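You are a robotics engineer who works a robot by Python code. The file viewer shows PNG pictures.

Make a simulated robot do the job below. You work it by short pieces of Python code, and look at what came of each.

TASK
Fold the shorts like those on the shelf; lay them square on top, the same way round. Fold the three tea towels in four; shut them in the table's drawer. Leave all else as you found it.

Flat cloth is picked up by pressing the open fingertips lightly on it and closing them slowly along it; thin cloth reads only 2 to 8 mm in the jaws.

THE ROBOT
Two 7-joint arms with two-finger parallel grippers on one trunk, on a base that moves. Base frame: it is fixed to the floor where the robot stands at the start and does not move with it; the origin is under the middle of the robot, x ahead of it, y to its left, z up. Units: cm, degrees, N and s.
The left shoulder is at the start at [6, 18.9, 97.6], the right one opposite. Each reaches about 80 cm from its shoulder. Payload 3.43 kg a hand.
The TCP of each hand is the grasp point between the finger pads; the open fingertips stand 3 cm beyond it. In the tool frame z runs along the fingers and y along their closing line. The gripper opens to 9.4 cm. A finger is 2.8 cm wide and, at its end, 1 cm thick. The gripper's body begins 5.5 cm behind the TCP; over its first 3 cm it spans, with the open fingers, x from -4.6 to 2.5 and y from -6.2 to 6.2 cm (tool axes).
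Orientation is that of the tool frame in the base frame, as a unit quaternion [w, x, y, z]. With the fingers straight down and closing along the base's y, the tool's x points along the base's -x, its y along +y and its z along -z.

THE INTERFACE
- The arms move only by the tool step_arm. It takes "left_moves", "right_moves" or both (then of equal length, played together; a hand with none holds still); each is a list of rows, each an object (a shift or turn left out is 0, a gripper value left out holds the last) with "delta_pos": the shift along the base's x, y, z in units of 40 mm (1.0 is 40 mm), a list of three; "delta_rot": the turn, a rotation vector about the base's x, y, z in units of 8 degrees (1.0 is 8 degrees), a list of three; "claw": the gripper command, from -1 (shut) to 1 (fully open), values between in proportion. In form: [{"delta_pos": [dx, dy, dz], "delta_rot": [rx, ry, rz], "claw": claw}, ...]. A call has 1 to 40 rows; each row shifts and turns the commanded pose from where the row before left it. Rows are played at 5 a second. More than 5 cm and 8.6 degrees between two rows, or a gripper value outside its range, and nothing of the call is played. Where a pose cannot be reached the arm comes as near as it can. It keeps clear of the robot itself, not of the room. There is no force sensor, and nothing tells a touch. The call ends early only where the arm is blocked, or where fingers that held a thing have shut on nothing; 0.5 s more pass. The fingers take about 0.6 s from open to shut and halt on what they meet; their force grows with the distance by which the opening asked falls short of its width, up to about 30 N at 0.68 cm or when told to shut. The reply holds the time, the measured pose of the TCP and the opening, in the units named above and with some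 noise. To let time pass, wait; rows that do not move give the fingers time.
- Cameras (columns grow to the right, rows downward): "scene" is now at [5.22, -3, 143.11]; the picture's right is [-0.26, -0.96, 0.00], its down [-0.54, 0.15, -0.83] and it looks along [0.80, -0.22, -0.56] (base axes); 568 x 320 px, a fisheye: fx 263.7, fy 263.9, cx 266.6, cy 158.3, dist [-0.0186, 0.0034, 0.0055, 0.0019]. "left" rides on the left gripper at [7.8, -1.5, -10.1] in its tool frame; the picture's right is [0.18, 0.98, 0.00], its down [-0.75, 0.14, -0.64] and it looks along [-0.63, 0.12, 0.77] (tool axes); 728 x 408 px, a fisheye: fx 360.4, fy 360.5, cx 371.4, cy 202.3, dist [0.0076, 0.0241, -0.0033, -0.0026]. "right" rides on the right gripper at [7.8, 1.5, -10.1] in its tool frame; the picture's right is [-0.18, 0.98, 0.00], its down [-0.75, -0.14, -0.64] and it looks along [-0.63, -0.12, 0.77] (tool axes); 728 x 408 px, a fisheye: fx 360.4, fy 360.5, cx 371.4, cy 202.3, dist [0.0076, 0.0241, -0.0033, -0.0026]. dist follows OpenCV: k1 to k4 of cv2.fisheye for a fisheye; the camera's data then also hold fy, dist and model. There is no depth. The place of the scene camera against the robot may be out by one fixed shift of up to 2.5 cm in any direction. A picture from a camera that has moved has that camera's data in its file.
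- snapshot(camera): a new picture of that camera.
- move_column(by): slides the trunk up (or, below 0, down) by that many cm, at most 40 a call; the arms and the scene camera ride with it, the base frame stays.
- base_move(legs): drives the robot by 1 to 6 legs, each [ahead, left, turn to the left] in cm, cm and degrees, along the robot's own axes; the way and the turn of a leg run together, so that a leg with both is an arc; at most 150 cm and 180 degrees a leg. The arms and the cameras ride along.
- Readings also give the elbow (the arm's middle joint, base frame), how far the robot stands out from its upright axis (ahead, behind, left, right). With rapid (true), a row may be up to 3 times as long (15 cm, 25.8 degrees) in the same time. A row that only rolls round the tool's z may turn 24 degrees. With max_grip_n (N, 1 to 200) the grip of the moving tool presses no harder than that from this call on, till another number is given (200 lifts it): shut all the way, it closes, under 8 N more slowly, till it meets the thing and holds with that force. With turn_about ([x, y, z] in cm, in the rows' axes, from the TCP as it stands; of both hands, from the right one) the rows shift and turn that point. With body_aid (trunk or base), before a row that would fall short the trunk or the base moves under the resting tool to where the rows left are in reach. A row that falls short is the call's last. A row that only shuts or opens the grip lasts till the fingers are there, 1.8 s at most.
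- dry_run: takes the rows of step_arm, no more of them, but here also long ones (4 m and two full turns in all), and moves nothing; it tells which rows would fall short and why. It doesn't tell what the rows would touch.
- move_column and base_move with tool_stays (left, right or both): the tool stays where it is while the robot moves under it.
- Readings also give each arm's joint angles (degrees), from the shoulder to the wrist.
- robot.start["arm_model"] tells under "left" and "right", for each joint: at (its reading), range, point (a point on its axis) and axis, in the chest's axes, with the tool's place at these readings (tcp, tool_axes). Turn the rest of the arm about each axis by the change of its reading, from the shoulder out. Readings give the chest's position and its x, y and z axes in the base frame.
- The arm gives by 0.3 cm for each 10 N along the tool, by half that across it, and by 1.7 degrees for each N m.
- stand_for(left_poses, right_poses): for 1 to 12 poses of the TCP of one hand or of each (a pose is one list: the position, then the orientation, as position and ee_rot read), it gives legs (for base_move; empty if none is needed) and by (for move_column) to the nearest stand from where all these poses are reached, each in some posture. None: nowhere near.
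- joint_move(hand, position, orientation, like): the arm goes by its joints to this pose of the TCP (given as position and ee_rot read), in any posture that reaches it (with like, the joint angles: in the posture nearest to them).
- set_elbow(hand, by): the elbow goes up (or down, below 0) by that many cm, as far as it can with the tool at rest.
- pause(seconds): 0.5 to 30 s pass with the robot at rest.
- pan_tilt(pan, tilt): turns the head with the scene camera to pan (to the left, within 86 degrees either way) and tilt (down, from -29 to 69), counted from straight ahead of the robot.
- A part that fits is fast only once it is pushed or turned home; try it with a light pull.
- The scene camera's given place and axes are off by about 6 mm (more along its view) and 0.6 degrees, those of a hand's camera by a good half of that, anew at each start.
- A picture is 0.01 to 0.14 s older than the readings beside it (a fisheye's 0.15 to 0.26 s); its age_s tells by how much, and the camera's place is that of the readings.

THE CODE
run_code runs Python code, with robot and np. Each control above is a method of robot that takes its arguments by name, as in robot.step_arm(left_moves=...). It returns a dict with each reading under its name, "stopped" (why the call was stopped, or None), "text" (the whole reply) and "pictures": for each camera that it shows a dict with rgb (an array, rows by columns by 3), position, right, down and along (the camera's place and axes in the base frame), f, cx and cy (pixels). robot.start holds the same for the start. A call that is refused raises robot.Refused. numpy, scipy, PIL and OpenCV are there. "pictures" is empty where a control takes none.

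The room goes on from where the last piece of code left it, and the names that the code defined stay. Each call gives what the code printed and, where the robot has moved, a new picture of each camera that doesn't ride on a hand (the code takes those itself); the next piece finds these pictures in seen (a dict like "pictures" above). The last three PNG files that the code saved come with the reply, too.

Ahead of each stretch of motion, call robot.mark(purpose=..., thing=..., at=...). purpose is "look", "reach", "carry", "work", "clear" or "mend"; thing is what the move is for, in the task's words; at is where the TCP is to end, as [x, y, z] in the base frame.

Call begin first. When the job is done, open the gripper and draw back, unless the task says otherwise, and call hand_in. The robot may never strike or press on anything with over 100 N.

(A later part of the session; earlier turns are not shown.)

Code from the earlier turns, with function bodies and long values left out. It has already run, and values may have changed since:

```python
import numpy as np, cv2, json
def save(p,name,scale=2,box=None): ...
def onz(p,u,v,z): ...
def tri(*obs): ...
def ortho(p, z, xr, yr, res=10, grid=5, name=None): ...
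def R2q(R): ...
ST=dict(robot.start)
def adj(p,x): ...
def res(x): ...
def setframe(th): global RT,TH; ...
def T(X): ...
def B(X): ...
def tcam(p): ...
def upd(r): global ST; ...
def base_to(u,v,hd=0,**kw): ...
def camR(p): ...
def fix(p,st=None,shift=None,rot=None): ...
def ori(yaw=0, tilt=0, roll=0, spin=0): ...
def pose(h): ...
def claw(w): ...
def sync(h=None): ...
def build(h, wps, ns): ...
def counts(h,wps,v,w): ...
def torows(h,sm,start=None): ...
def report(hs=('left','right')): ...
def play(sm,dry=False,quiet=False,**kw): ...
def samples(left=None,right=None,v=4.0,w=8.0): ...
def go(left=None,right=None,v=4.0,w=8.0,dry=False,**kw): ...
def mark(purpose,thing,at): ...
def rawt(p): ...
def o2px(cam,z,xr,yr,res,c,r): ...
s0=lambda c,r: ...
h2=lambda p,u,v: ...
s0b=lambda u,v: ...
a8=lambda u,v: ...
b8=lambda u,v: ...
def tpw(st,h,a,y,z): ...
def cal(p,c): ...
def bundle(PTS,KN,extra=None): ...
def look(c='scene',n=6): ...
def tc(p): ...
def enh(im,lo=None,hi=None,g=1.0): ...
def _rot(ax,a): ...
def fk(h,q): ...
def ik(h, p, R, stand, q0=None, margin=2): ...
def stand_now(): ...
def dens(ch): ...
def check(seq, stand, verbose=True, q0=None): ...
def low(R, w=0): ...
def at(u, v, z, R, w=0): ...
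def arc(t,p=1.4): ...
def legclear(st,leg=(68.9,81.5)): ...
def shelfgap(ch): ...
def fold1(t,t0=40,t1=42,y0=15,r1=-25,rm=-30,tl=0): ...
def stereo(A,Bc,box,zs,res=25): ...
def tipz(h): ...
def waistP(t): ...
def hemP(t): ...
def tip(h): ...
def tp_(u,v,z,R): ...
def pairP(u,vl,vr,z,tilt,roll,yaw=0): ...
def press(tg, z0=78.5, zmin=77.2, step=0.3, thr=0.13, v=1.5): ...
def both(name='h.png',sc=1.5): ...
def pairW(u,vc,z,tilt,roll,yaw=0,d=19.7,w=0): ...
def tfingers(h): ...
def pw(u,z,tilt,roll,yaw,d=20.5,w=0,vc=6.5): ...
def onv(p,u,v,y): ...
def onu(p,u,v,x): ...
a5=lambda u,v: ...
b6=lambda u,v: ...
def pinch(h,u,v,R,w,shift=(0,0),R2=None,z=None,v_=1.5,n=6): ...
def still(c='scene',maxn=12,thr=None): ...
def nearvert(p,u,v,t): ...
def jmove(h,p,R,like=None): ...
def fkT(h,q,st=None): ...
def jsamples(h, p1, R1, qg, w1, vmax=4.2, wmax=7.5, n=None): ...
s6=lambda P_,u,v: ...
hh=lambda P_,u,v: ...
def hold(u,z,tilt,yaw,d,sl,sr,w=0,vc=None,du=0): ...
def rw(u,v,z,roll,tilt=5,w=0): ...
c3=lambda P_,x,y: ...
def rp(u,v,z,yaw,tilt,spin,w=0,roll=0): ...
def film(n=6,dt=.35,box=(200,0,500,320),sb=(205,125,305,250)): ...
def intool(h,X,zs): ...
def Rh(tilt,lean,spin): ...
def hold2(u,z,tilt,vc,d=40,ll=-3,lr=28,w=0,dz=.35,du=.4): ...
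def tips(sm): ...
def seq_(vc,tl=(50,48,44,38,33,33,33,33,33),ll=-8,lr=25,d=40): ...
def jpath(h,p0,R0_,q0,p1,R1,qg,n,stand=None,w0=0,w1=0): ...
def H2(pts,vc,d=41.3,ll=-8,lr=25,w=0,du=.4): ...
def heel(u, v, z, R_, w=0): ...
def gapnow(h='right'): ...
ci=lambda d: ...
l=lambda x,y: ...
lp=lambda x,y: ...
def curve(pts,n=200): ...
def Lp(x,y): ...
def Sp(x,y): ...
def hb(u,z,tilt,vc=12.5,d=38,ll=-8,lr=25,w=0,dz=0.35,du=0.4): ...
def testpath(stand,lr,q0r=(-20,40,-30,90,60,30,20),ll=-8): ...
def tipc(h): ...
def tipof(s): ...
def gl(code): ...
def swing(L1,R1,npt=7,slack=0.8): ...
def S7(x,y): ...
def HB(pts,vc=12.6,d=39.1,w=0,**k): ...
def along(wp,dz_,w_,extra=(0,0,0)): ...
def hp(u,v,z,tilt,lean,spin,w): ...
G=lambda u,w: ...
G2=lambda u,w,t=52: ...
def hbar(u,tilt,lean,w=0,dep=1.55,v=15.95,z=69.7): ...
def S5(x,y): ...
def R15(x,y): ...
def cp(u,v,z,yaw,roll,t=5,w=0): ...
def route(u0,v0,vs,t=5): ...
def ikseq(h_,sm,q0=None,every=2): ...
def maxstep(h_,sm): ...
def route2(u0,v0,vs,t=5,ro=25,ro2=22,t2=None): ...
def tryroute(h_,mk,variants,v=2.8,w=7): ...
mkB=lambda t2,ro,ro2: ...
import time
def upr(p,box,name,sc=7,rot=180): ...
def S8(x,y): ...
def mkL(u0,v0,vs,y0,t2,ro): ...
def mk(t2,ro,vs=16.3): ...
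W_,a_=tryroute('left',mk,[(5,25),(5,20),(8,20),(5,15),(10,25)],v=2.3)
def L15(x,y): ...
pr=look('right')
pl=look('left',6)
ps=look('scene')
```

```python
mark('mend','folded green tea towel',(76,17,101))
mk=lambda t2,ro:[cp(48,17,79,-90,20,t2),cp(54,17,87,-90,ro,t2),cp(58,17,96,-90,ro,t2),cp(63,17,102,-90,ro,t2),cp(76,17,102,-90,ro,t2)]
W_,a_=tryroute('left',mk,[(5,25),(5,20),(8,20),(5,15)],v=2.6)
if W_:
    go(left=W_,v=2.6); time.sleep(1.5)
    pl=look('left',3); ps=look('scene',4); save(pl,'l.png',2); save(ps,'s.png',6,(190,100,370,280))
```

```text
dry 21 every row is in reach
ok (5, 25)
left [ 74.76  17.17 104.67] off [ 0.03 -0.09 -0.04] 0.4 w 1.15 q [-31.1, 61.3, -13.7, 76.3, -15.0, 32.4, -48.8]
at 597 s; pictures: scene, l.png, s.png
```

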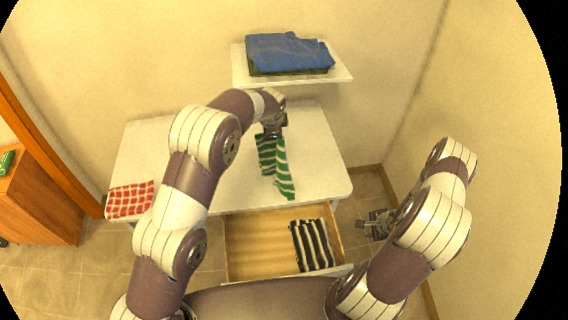

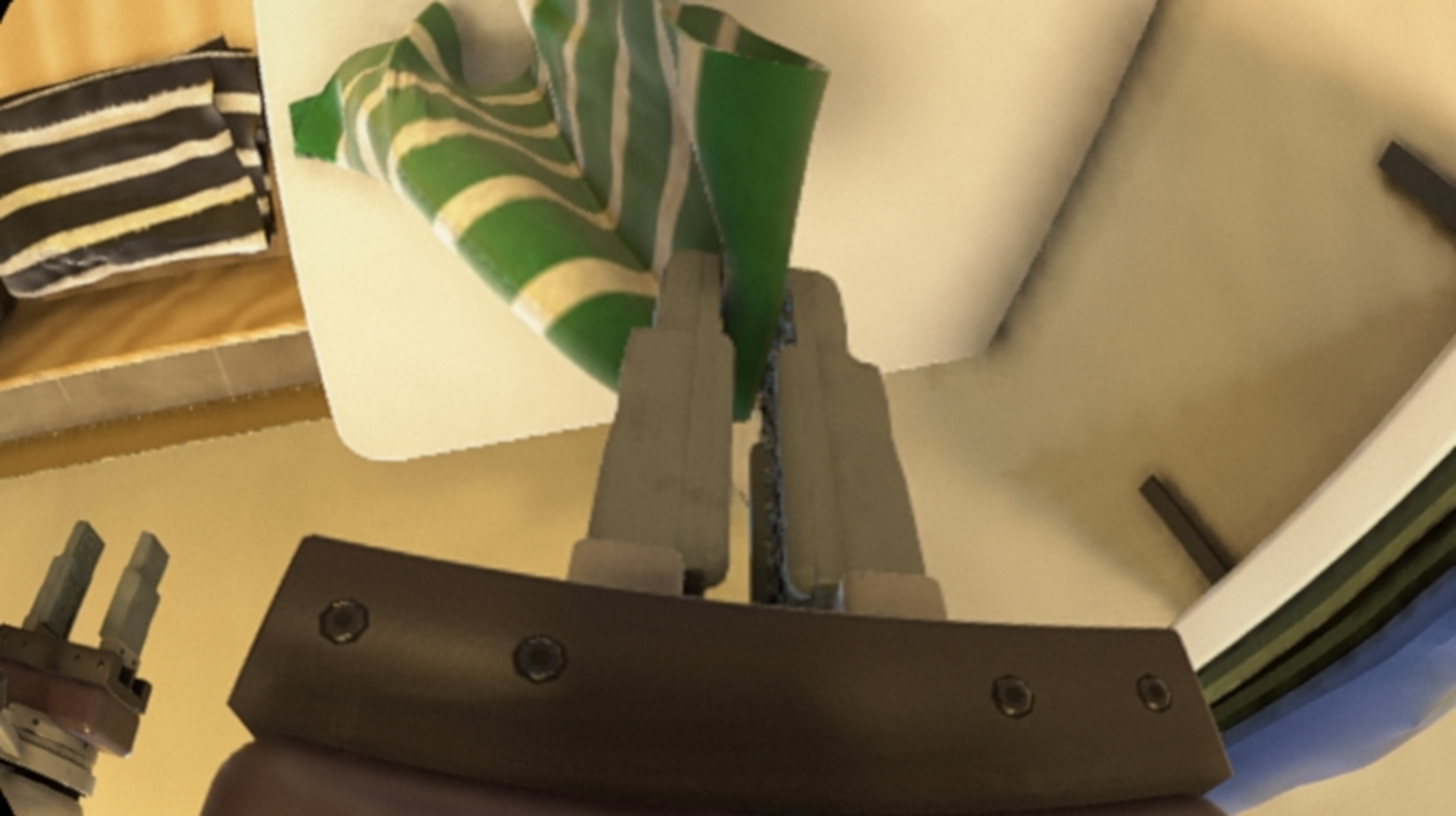

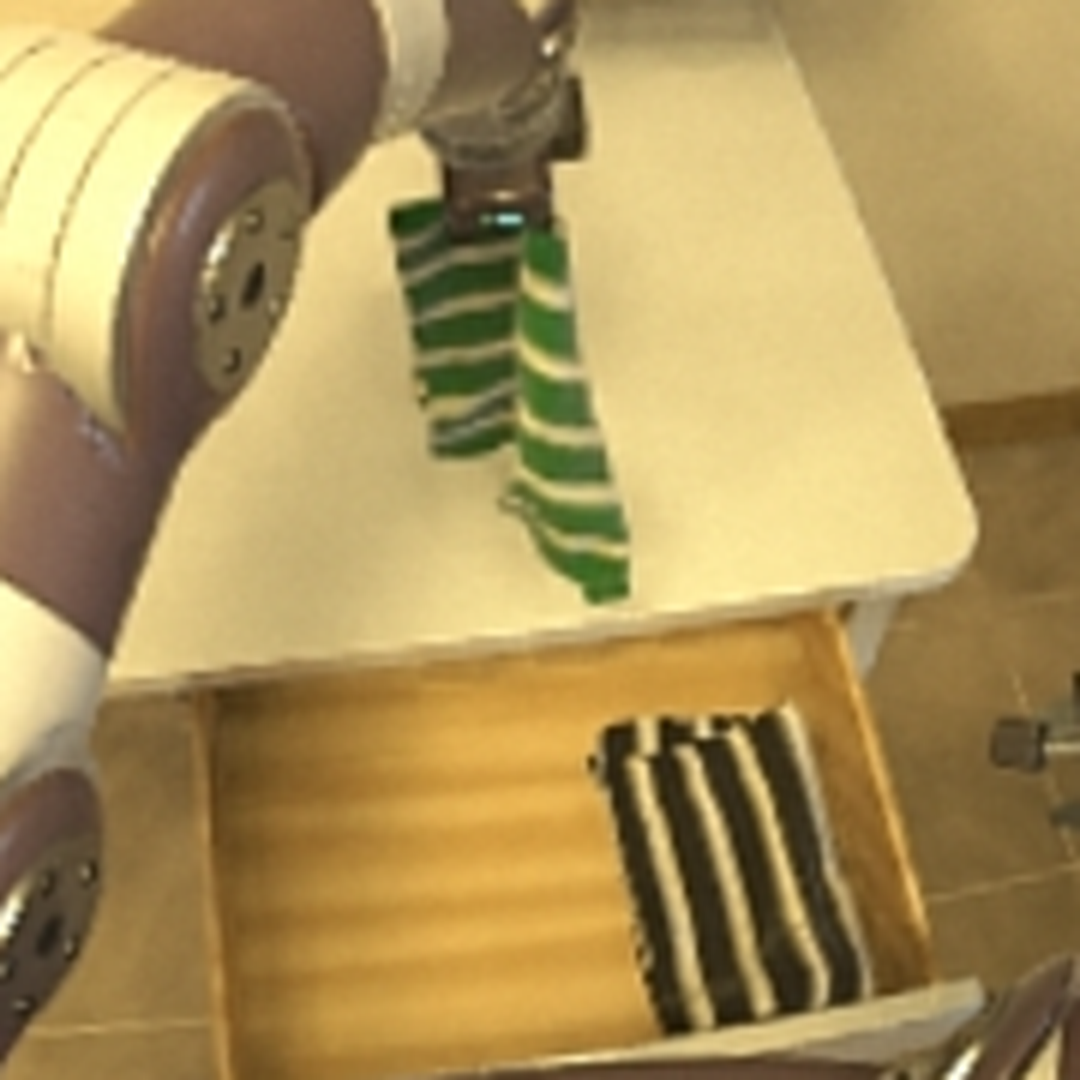

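```python
pl=look('left',6); ps=look('scene',8)
def S6(x,y): return (ps,190+x/6-0.42,100+y/6-0.42)
print('tip corner A',tri(hh(pl,290,104),S6(588,602)))
print('tip corner B',tri(hh(pl,296,156),S6(628,596)))
print('corner C',tri(hh(pl,438,3),S6(500,500)))
print('hem notch',tri(hh(pl,480,95),S6(515,440)))
print(tip('left'))
save(ps,'s.png',12,(240,125,320,210)); upr(pl,(130,0,430,220),'l.png',5,0)
```

```text
tip corner A (array([64.55, 12.13, 77.9 ]), [0.41, 0.41])
tip corner B (array([64.47,  9.55, 78.08]), [0.34, 0.34])
corner C (array([71.64, 16.65, 79.74]), [0.53, 0.53])
hem notch (array([72.73, 15.02, 85.02]), [0.16, 0.16])
[ 76.03191745  16.89571262 101.96548892]
at 597 s; pictures: s.png, l.png
```

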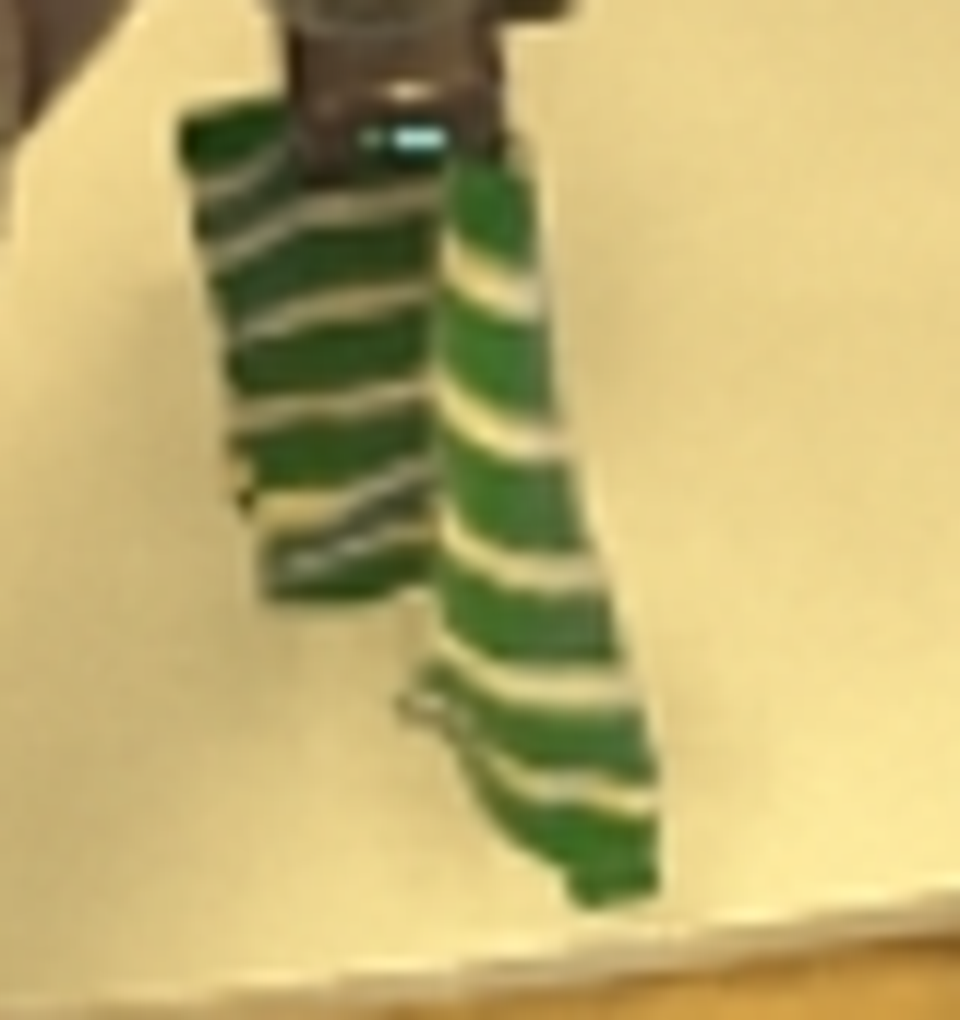

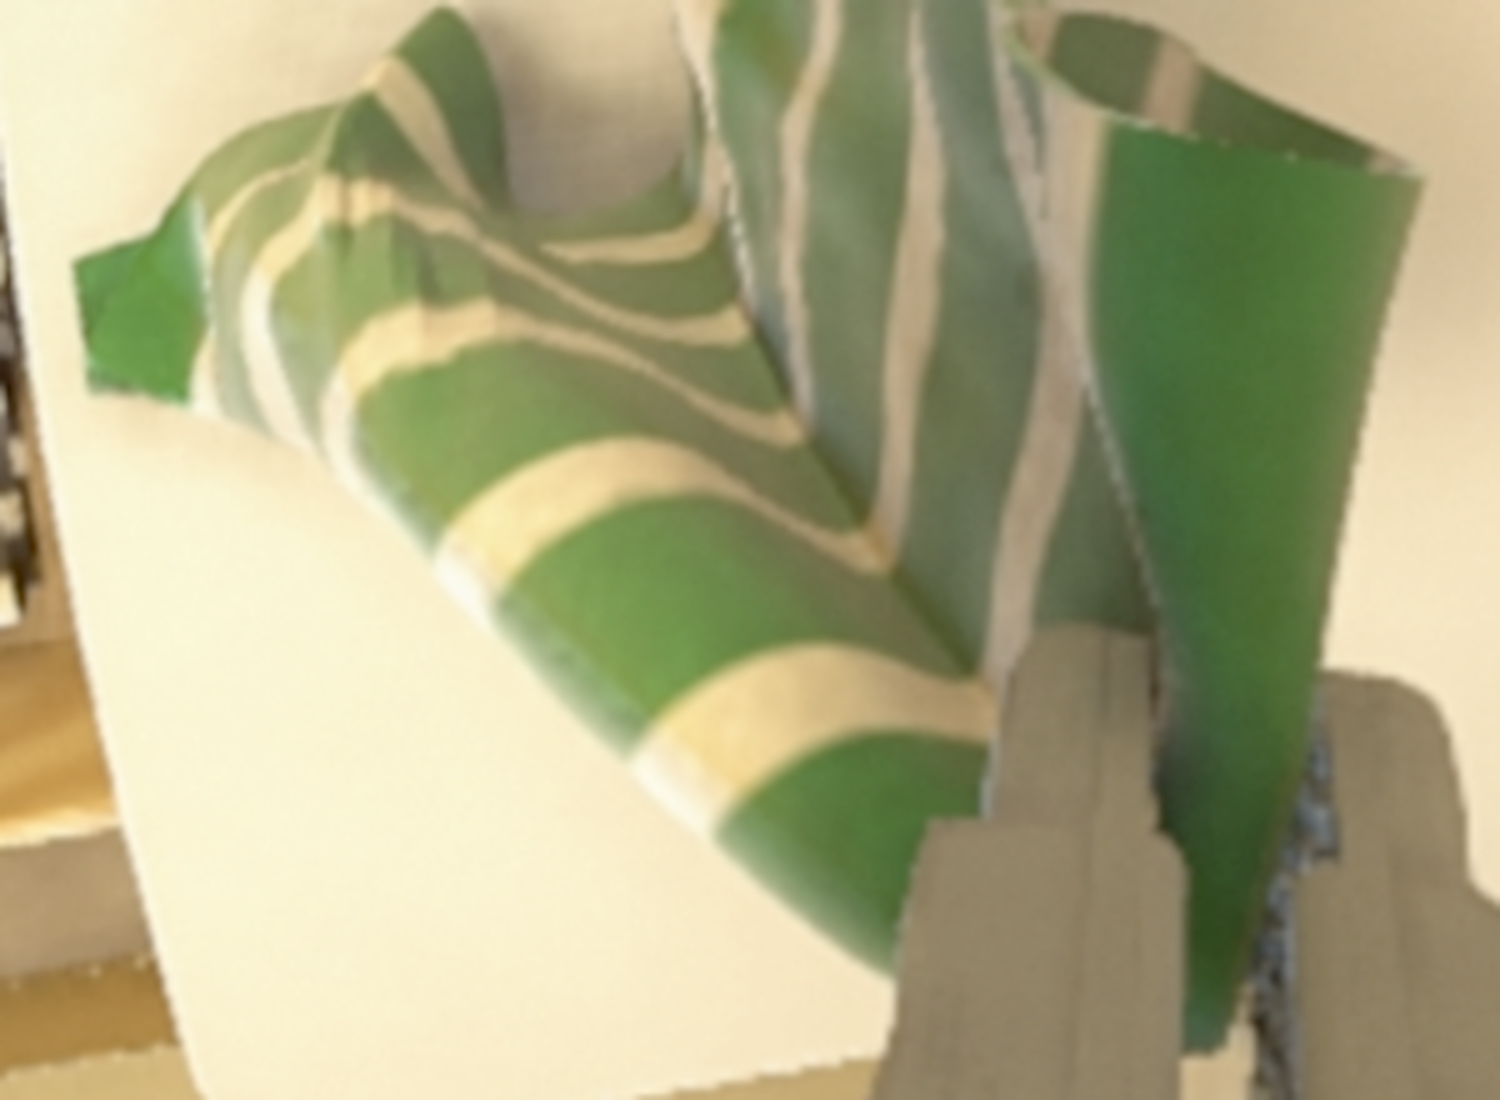

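```python
mark('mend','green tea towel',(74,50,108))
mk=lambda t:[cp(74,22,108.5,-75,20,8),cp(74,38,109,-35,10,t*0.7),cp(75,52,108,0,0,t)]
W_,a_=tryroute('left',mk,[(15,),(20,),(25,)],v=3.2,w=7.5)
if W_:
    go(left=W_,v=3.2,w=7.5); time.sleep(2.0)
    pl=look('left',3); ps=look('scene',4); save(pl,'l.png',2); save(ps,'s.png',6,(100,80,280,260))
```

```text
dry 14 every row is in reach
ok (15,)
left [ 74.26  52.02 110.81] off [ 0.03  0.02 -0.09] 0.2 w 1.15 q [6.9, 45.4, -10.7, 87.0, 2.4, 43.3, -8.3]
at 603 s; pictures: scene, l.png, s.png
```

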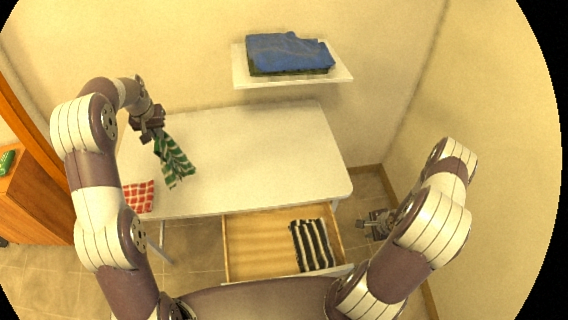

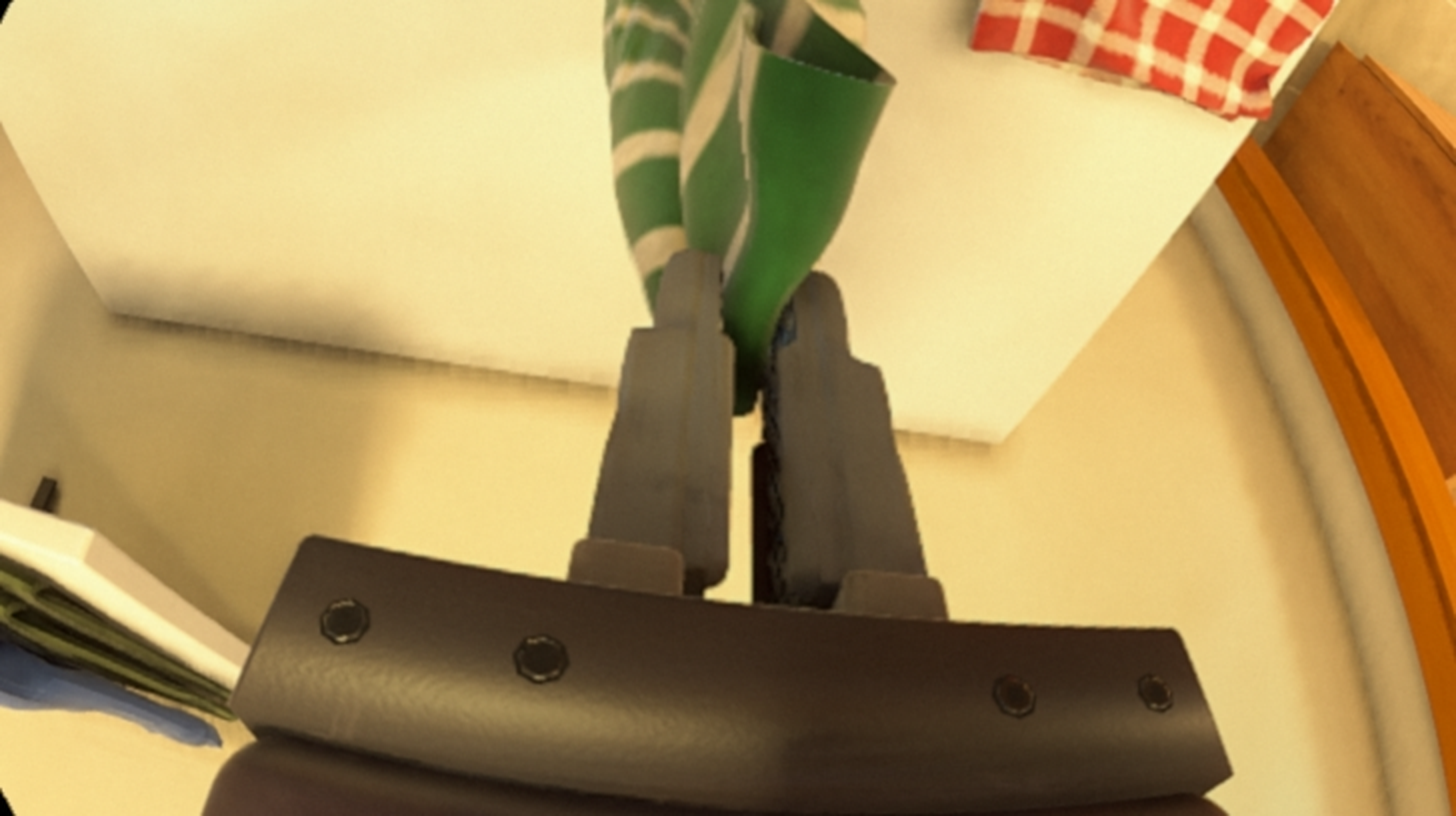

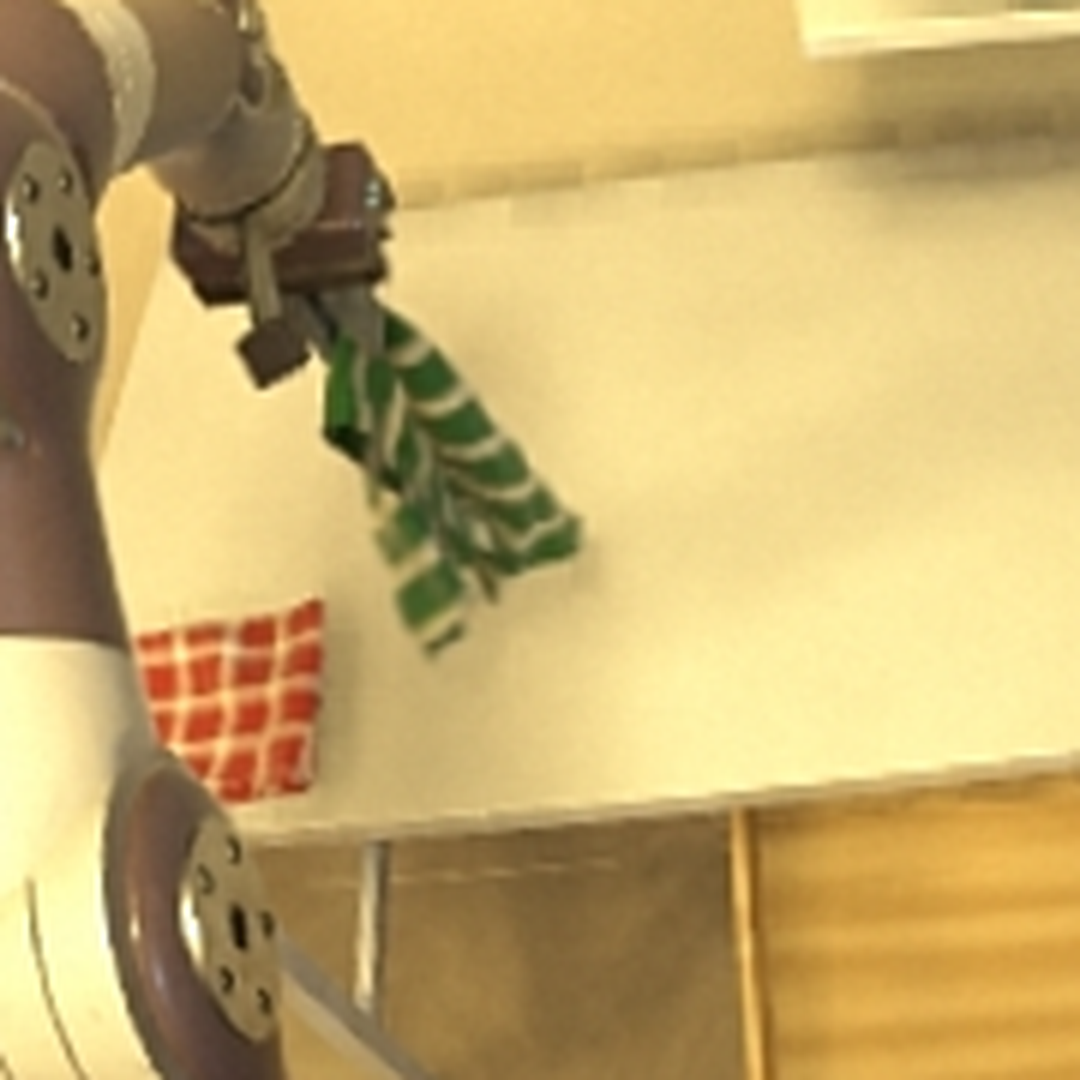

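```python
mark('reach','corner of the green tea towel',(60,38,92))
cands=[]
for spin in (0,):
    for yaw,tilt in ((35,48),(45,50),(30,40),(50,60)):
        w_=rp(60,38,93,yaw,tilt,spin,7.0)
        r=go(right=[rp(56,10,88,-20,25,0,6),w_],dry=True); print(yaw,tilt)
        if 'every row is in reach' in r['text']: cands.append((yaw,tilt))
print(cands)
print(np.round(pose('right')[1].as_matrix(),2))
```

```text
dry 17 every row is in reach
35 48
dry 18 every row is in reach
45 50
dry 16 every row is in reach
30 40
dry 19 every row is in reach
50 60
[(35, 48), (45, 50), (30, 40), (50, 60)]
[[ 0.    0.94  0.34]
 [ 1.   -0.   -0.  ]
 [-0.    0.34 -0.94]]
at 603 s; pictures: scene
```

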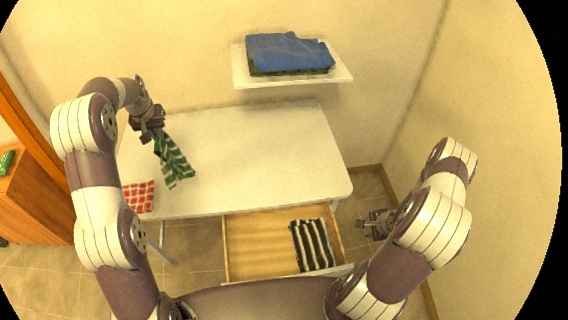

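```python
WR=[rp(56,10,88,-20,25,0,6),rp(62,40,93,45,60,0,7.5)]
r=go(right=WR,dry=True)
if 'every row is in reach' in r['text']:
    go(right=WR)
    pr=look('right',4); ps=look('scene',4); save(pr,'r.png',2); upr(pr,(250,0,480,300),'r2.png',4); save(ps,'s.png',9,(130,110,230,210))
```

```text
dry 19 every row is in reach
right [60.1  38.24 94.6 ] off [-0.06  0.08  0.1 ] 0.2 w 7.31 q [-32.9, 20.8, 71.5, 73.3, -15.0, -46.0, 4.3]
at 610 s; pictures: scene, r.png, r2.png, s.png
```

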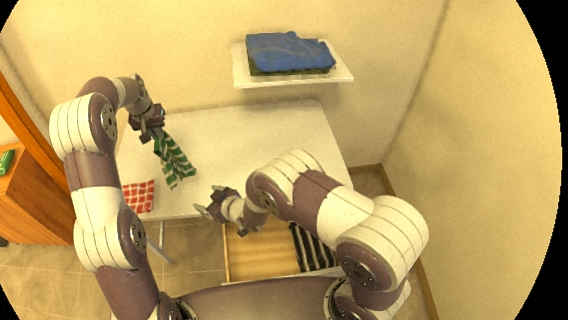

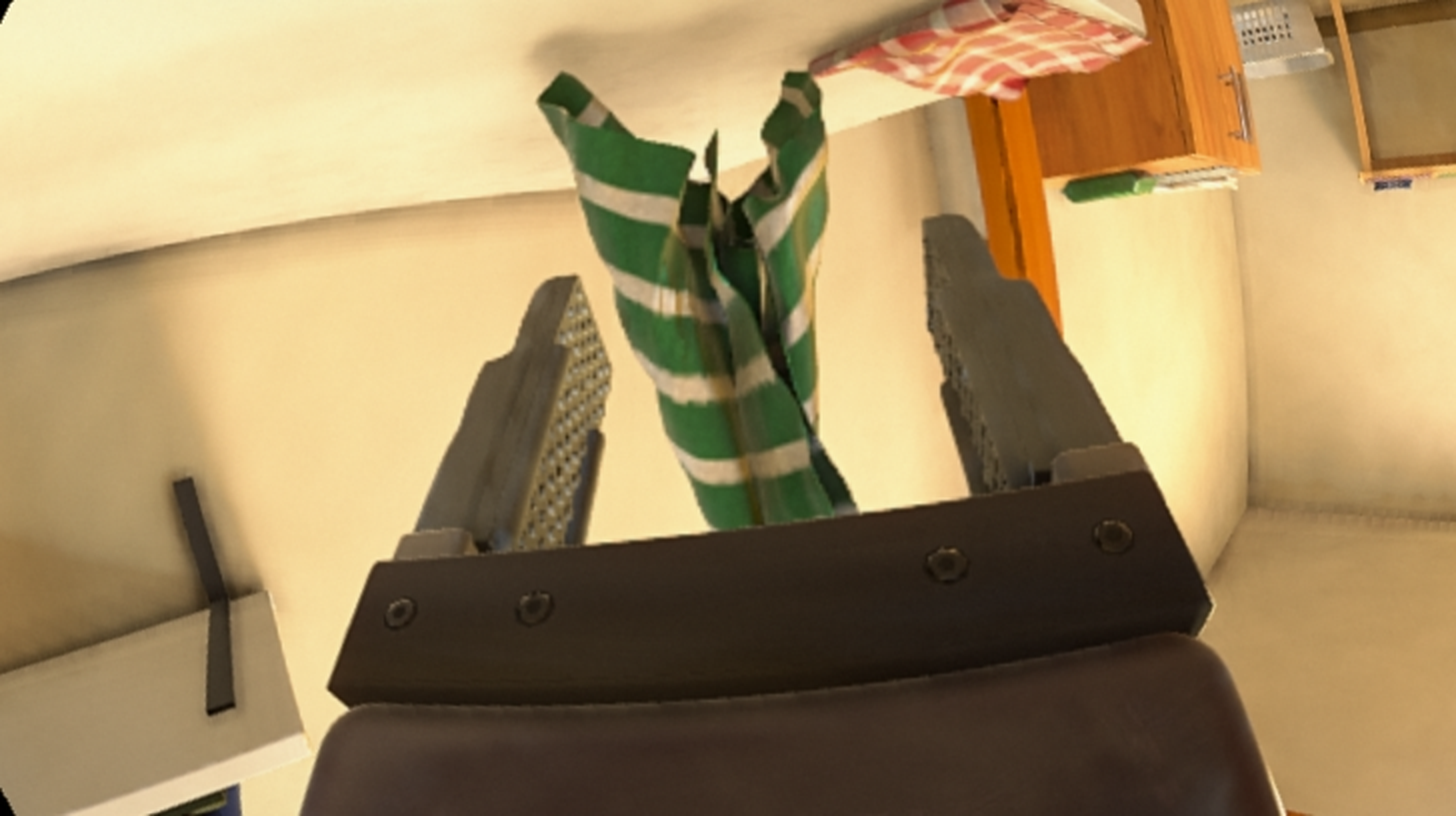

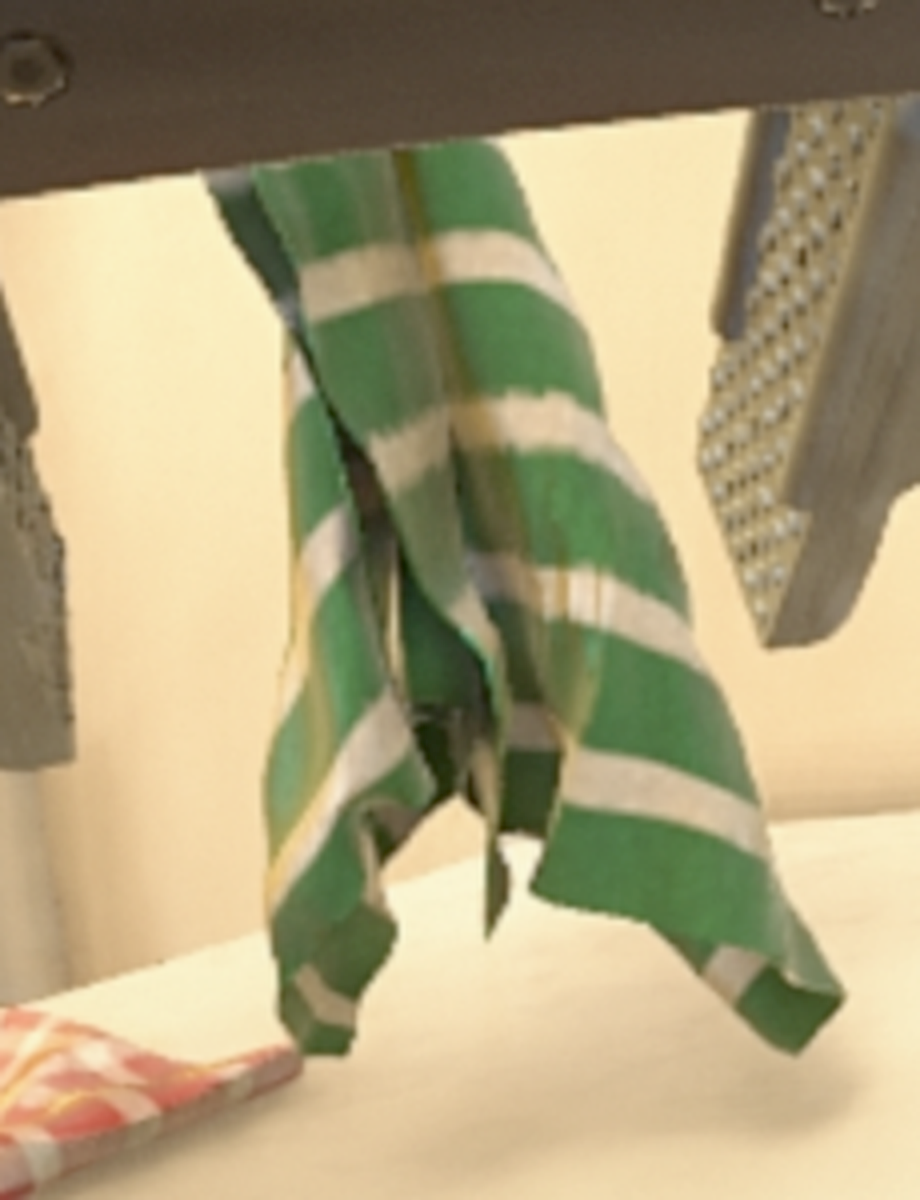

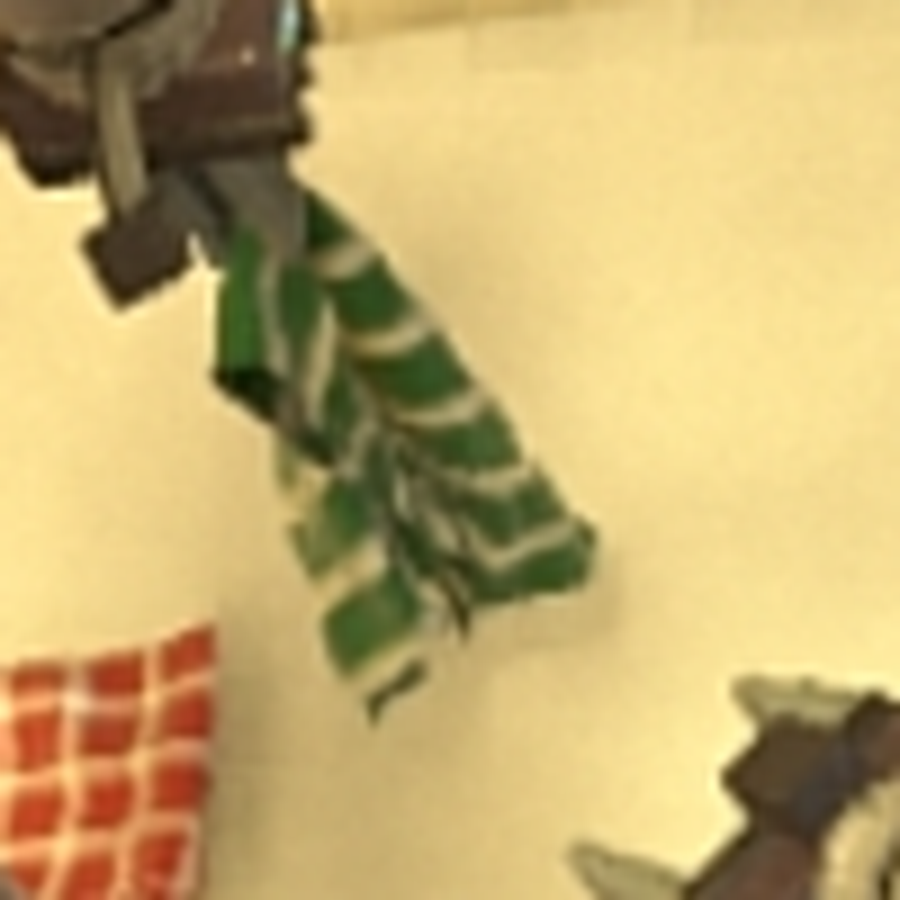

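```python
pr=look('right',6); ps=look('scene',8); pl=look('left',3)
def U4(x,y): return (pr,480-x/4-0.62,300-y/4-0.62)
def S9(x,y): return (ps,130+x/9-0.44,110+y/9-0.44)
tl=np.array(tip('left')); print(tl)
for n_,a_,b_ in [('left leg',(345,1052),(373,720)),('left leg',(300,1050),(373,720)),('left leg 2',(395,925),(425,668)),('middle',(488,937),(466,636)),('right kink',(532,890),(480,600)),('right leg',(845,995),(595,535)),('right leg',(798,1052),(588,582))]:
    X,e_=tri(U4(*a_),S9(*b_)); print(n_,np.round(X,1),e_,round(np.linalg.norm(X-tl),1))
upr(pr,(255,20,435,160),'r2.png',8)
```

```text
[ 75.05400307  52.12436602 107.90219856]
left leg [72.9 54.5 82.7] [0.83, 0.83] 25.4
left leg [72.1 54.6 83.1] [0.38, 0.38] 25.1
left leg 2 [72.4 51.3 86.2] [0.46, 0.46] 21.9
middle [73.9 49.9 85.6] [0.27, 0.27] 22.4
right kink [75.  49.2 86.5] [0.16, 0.16] 21.6
right leg [81.1 45.2 82. ] [0.32, 0.32] 27.5
right leg [79.2 45.7 81.2] [0.31, 0.31] 27.8
at 610 s; pictures: r2.png
```

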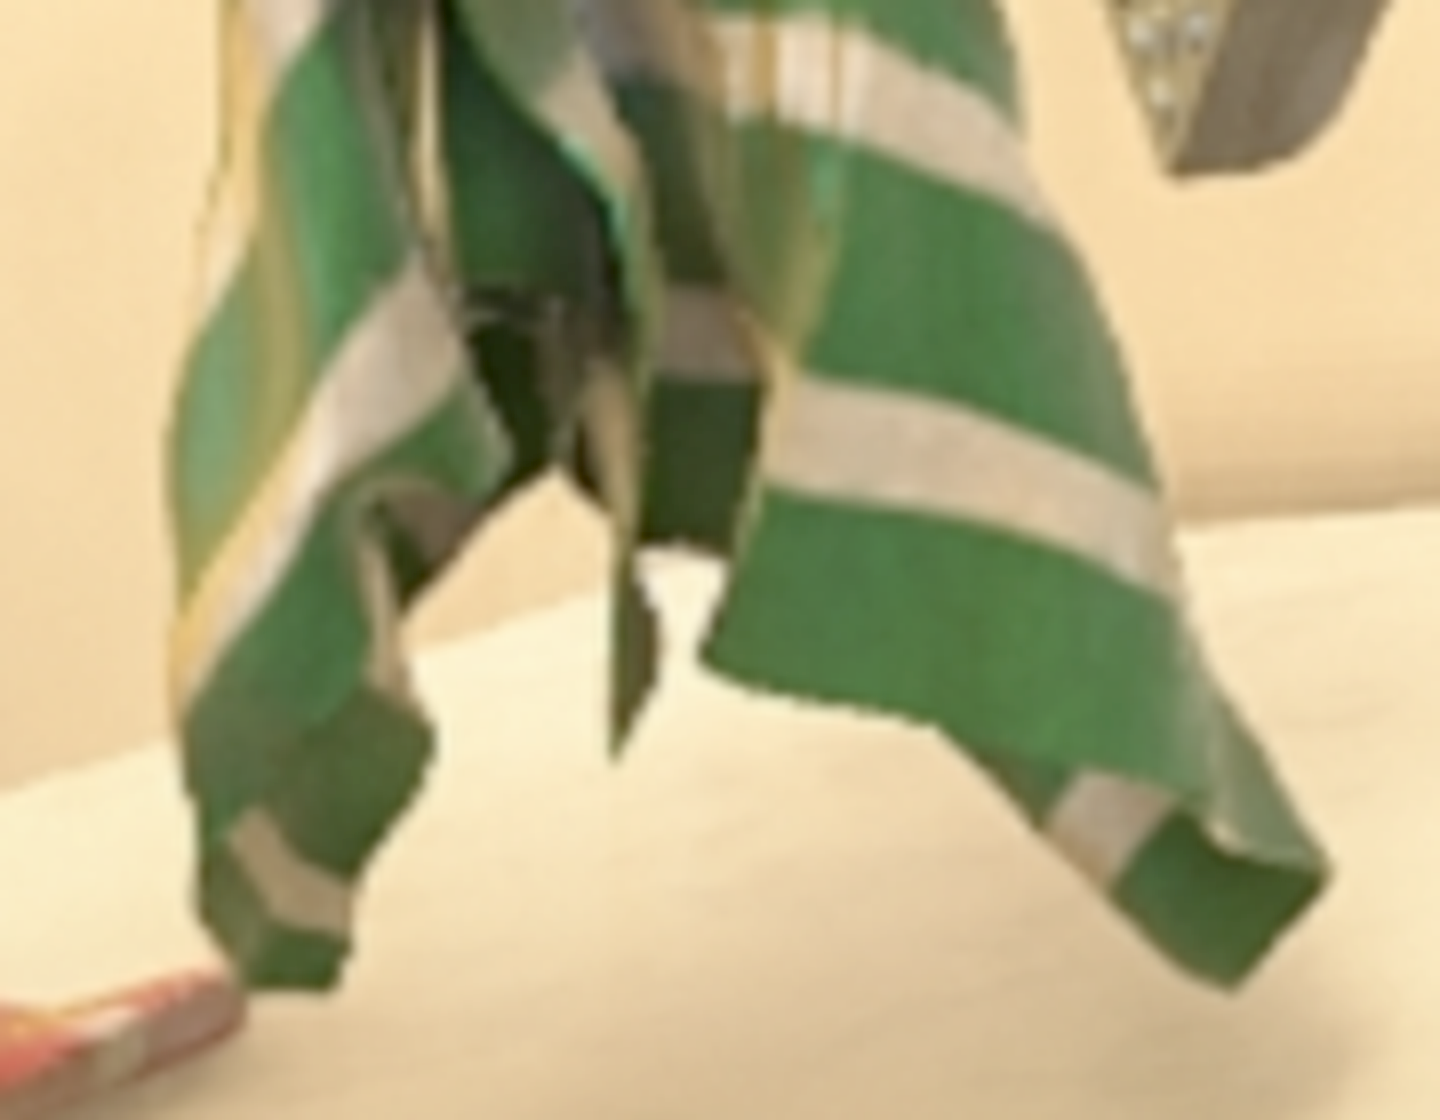

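```python
mark('mend','green tea towel',(84,51.6,84))
base_to(18,40,tool_stays='both'); sync(); report()
mk=lambda t:[rp(68,51.6,107.5,-20,20,0),rp(58.5,51.6,106,-37,t,0),rp(58,51.6,100.5,-37,t,0),rp(66,51.6,97,-37,t,0),rp(76,51.6,91.5,-37,35,0),rp(82,51.6,86.5,-37,38,0)]
WR=[hp(50,30,88,58,25,90,4.0)]
r=go(right=WR,dry=True)
W_,a_=tryroute('left',mk,[(30,),(25,),(35,)],v=2.6)
print(ST['right_joint angles'])
```

```text
base [17.9 40.   0. ] 0.1 None
left [ 74.27  51.68 110.83] off [0. 0. 0.] 0.0 w 1.15 q [-9.1, 39.6, -8.0, 93.6, -4.1, 40.0, 11.9]
right [60.09 37.97 94.61] off [0. 0. 0.] 0.0 w 7.31 q [-10.7, 11.5, 78.0, 87.5, -35.1, -57.4, 2.1]
dry 15 right hand would fall short: row 9, 10, 11, 12, 13, 14, 15 (row 9: the arm would meet the robot's body; short by 0.4 cm and 3.0 degrees; the last pose is in reach with the trunk moved by 10.0 cm; with body_aid the robot looks for a place from which the rows are in reach)
dry 22 every row is in reach
ok (30,)
[-10.7, 11.5, 78.0, 87.5, -35.1, -57.4, 2.1]
at 614 s; pictures: scene
```

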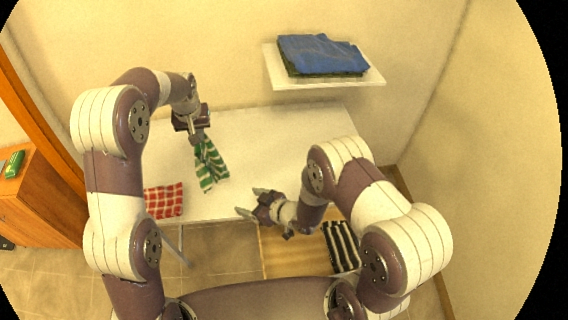

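```python
WR,b_=tryroute('right',lambda ln,sp:[hp(54,29,82,58,ln,sp,4.0)],[(22,-90),(12,-90),(22,90)],v=3.5,w=8)
if WR and W_:
    go(right=WR,v=3.5)
    go(left=W_,v=2.6)
    ps=look('scene'); pl=look('left',3); pr=look('right',3); ortho(ps,78,(50,95),(25,80),22,5,'o.png'); save(pl,'l.png',1.5); save(pr,'r.png',2)
```

```text
dry 9 every row is in reach
ok (22, -90)
right [51.73 27.82 83.42] off [ 0.09 -0.06 -0.05] 0.2 w 4.03 q [4.3, 43.3, 82.6, 83.1, -25.8, -86.5, -91.1]
left [80.62 52.58 88.82] off [ 0.09 -0.13 -0.04] 0.2 w 1.15 q [1.6, 54.8, 31.6, 61.1, 87.7, 22.5, -119.6]
at 622 s; pictures: scene, o.png, l.png, r.png
```

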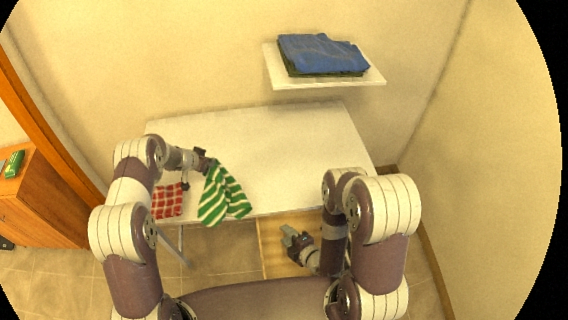

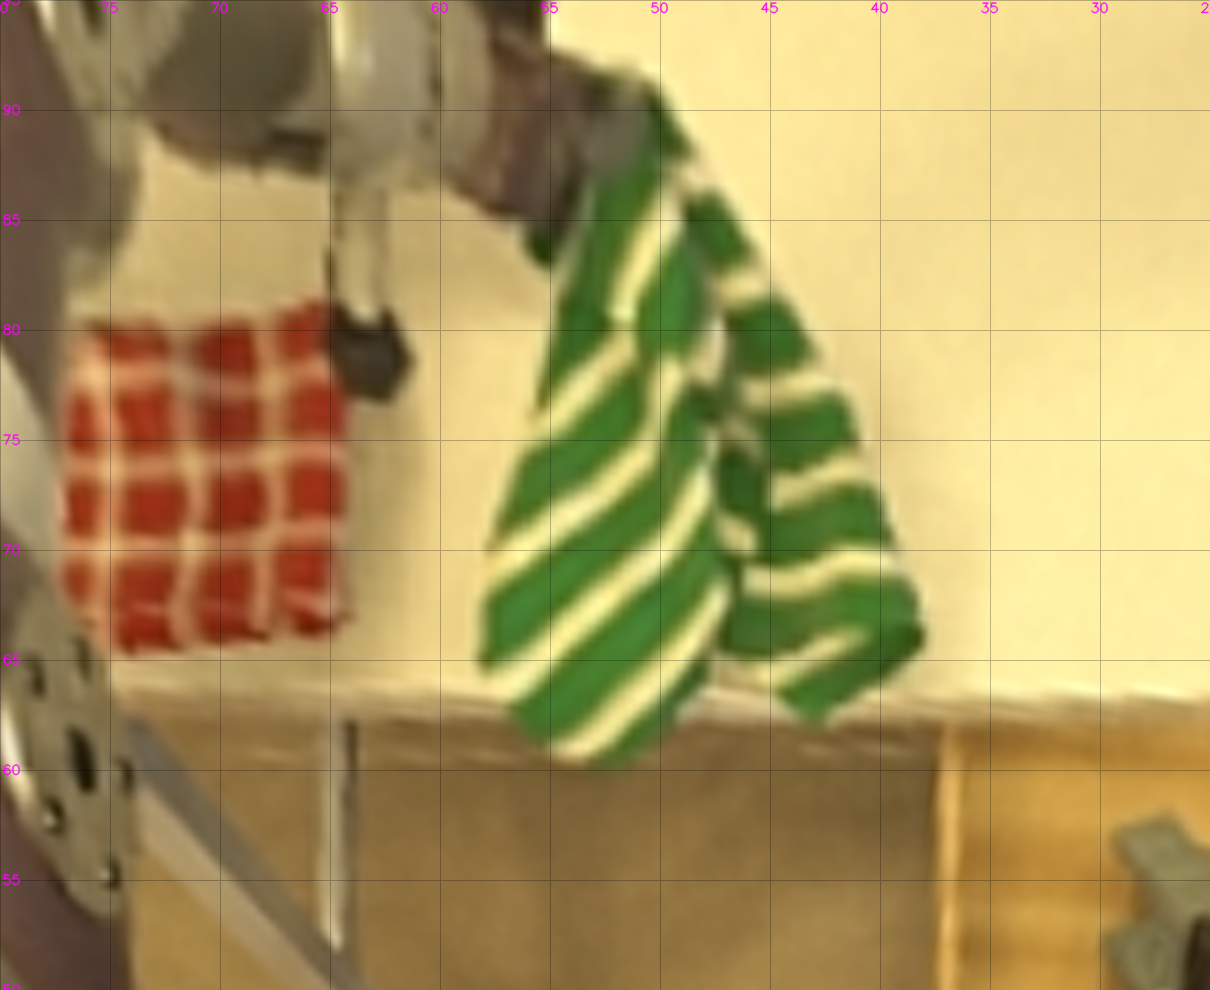

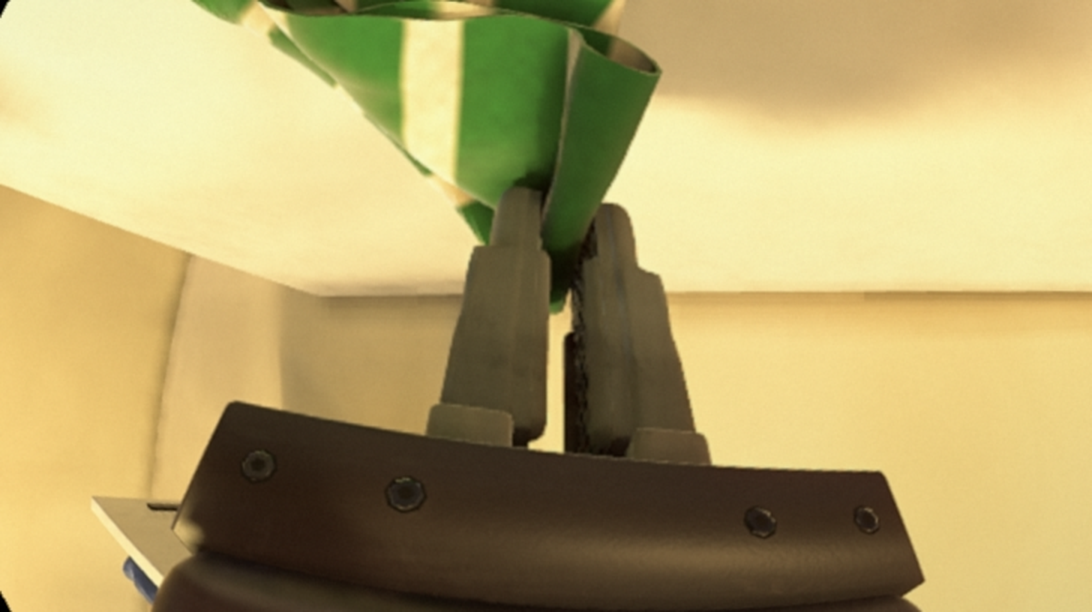

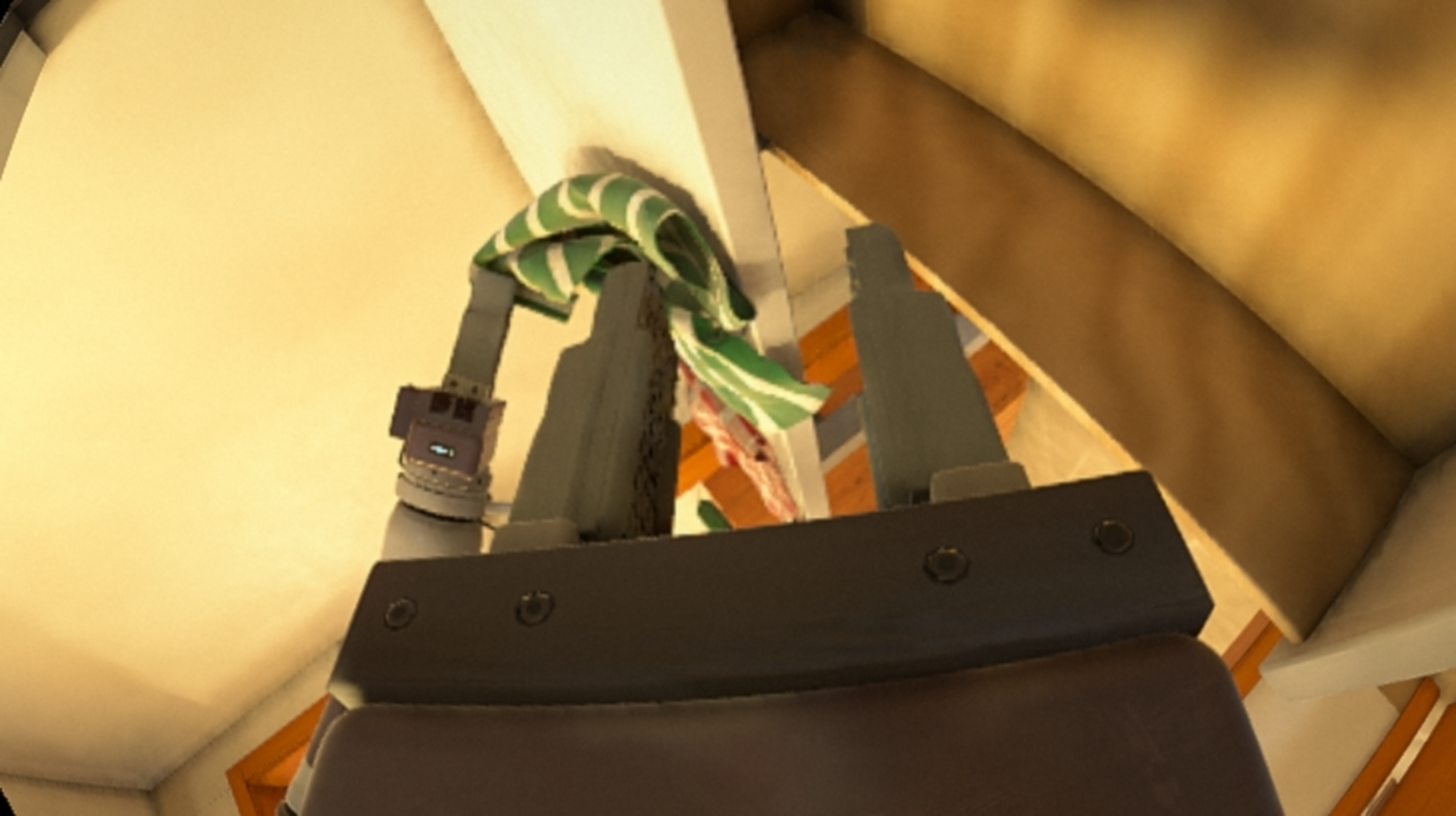

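```python
WL=[rp(80,51.6,82.0,-37,36,0)]
r=go(left=WL,v=1.2,dry=True)
if 'every row is in reach' in r['text']:
    go(left=WL,v=1.2)
ps=look('scene',8); pr=look('right',6); ortho(ps,78,(52,80),(30,68),30,5,'o.png'); upr(pr,(270,70,450,240),'r.png',6,90)
```

```text
dry 5 every row is in reach
left [78.69 52.54 84.43] off [ 0.1  -0.12  0.  ] 0.3 w 1.15 q [1.2, 57.6, 37.1, 56.4, 92.2, 21.2, -124.8]
at 623 s; pictures: scene, o.png, r.png
```

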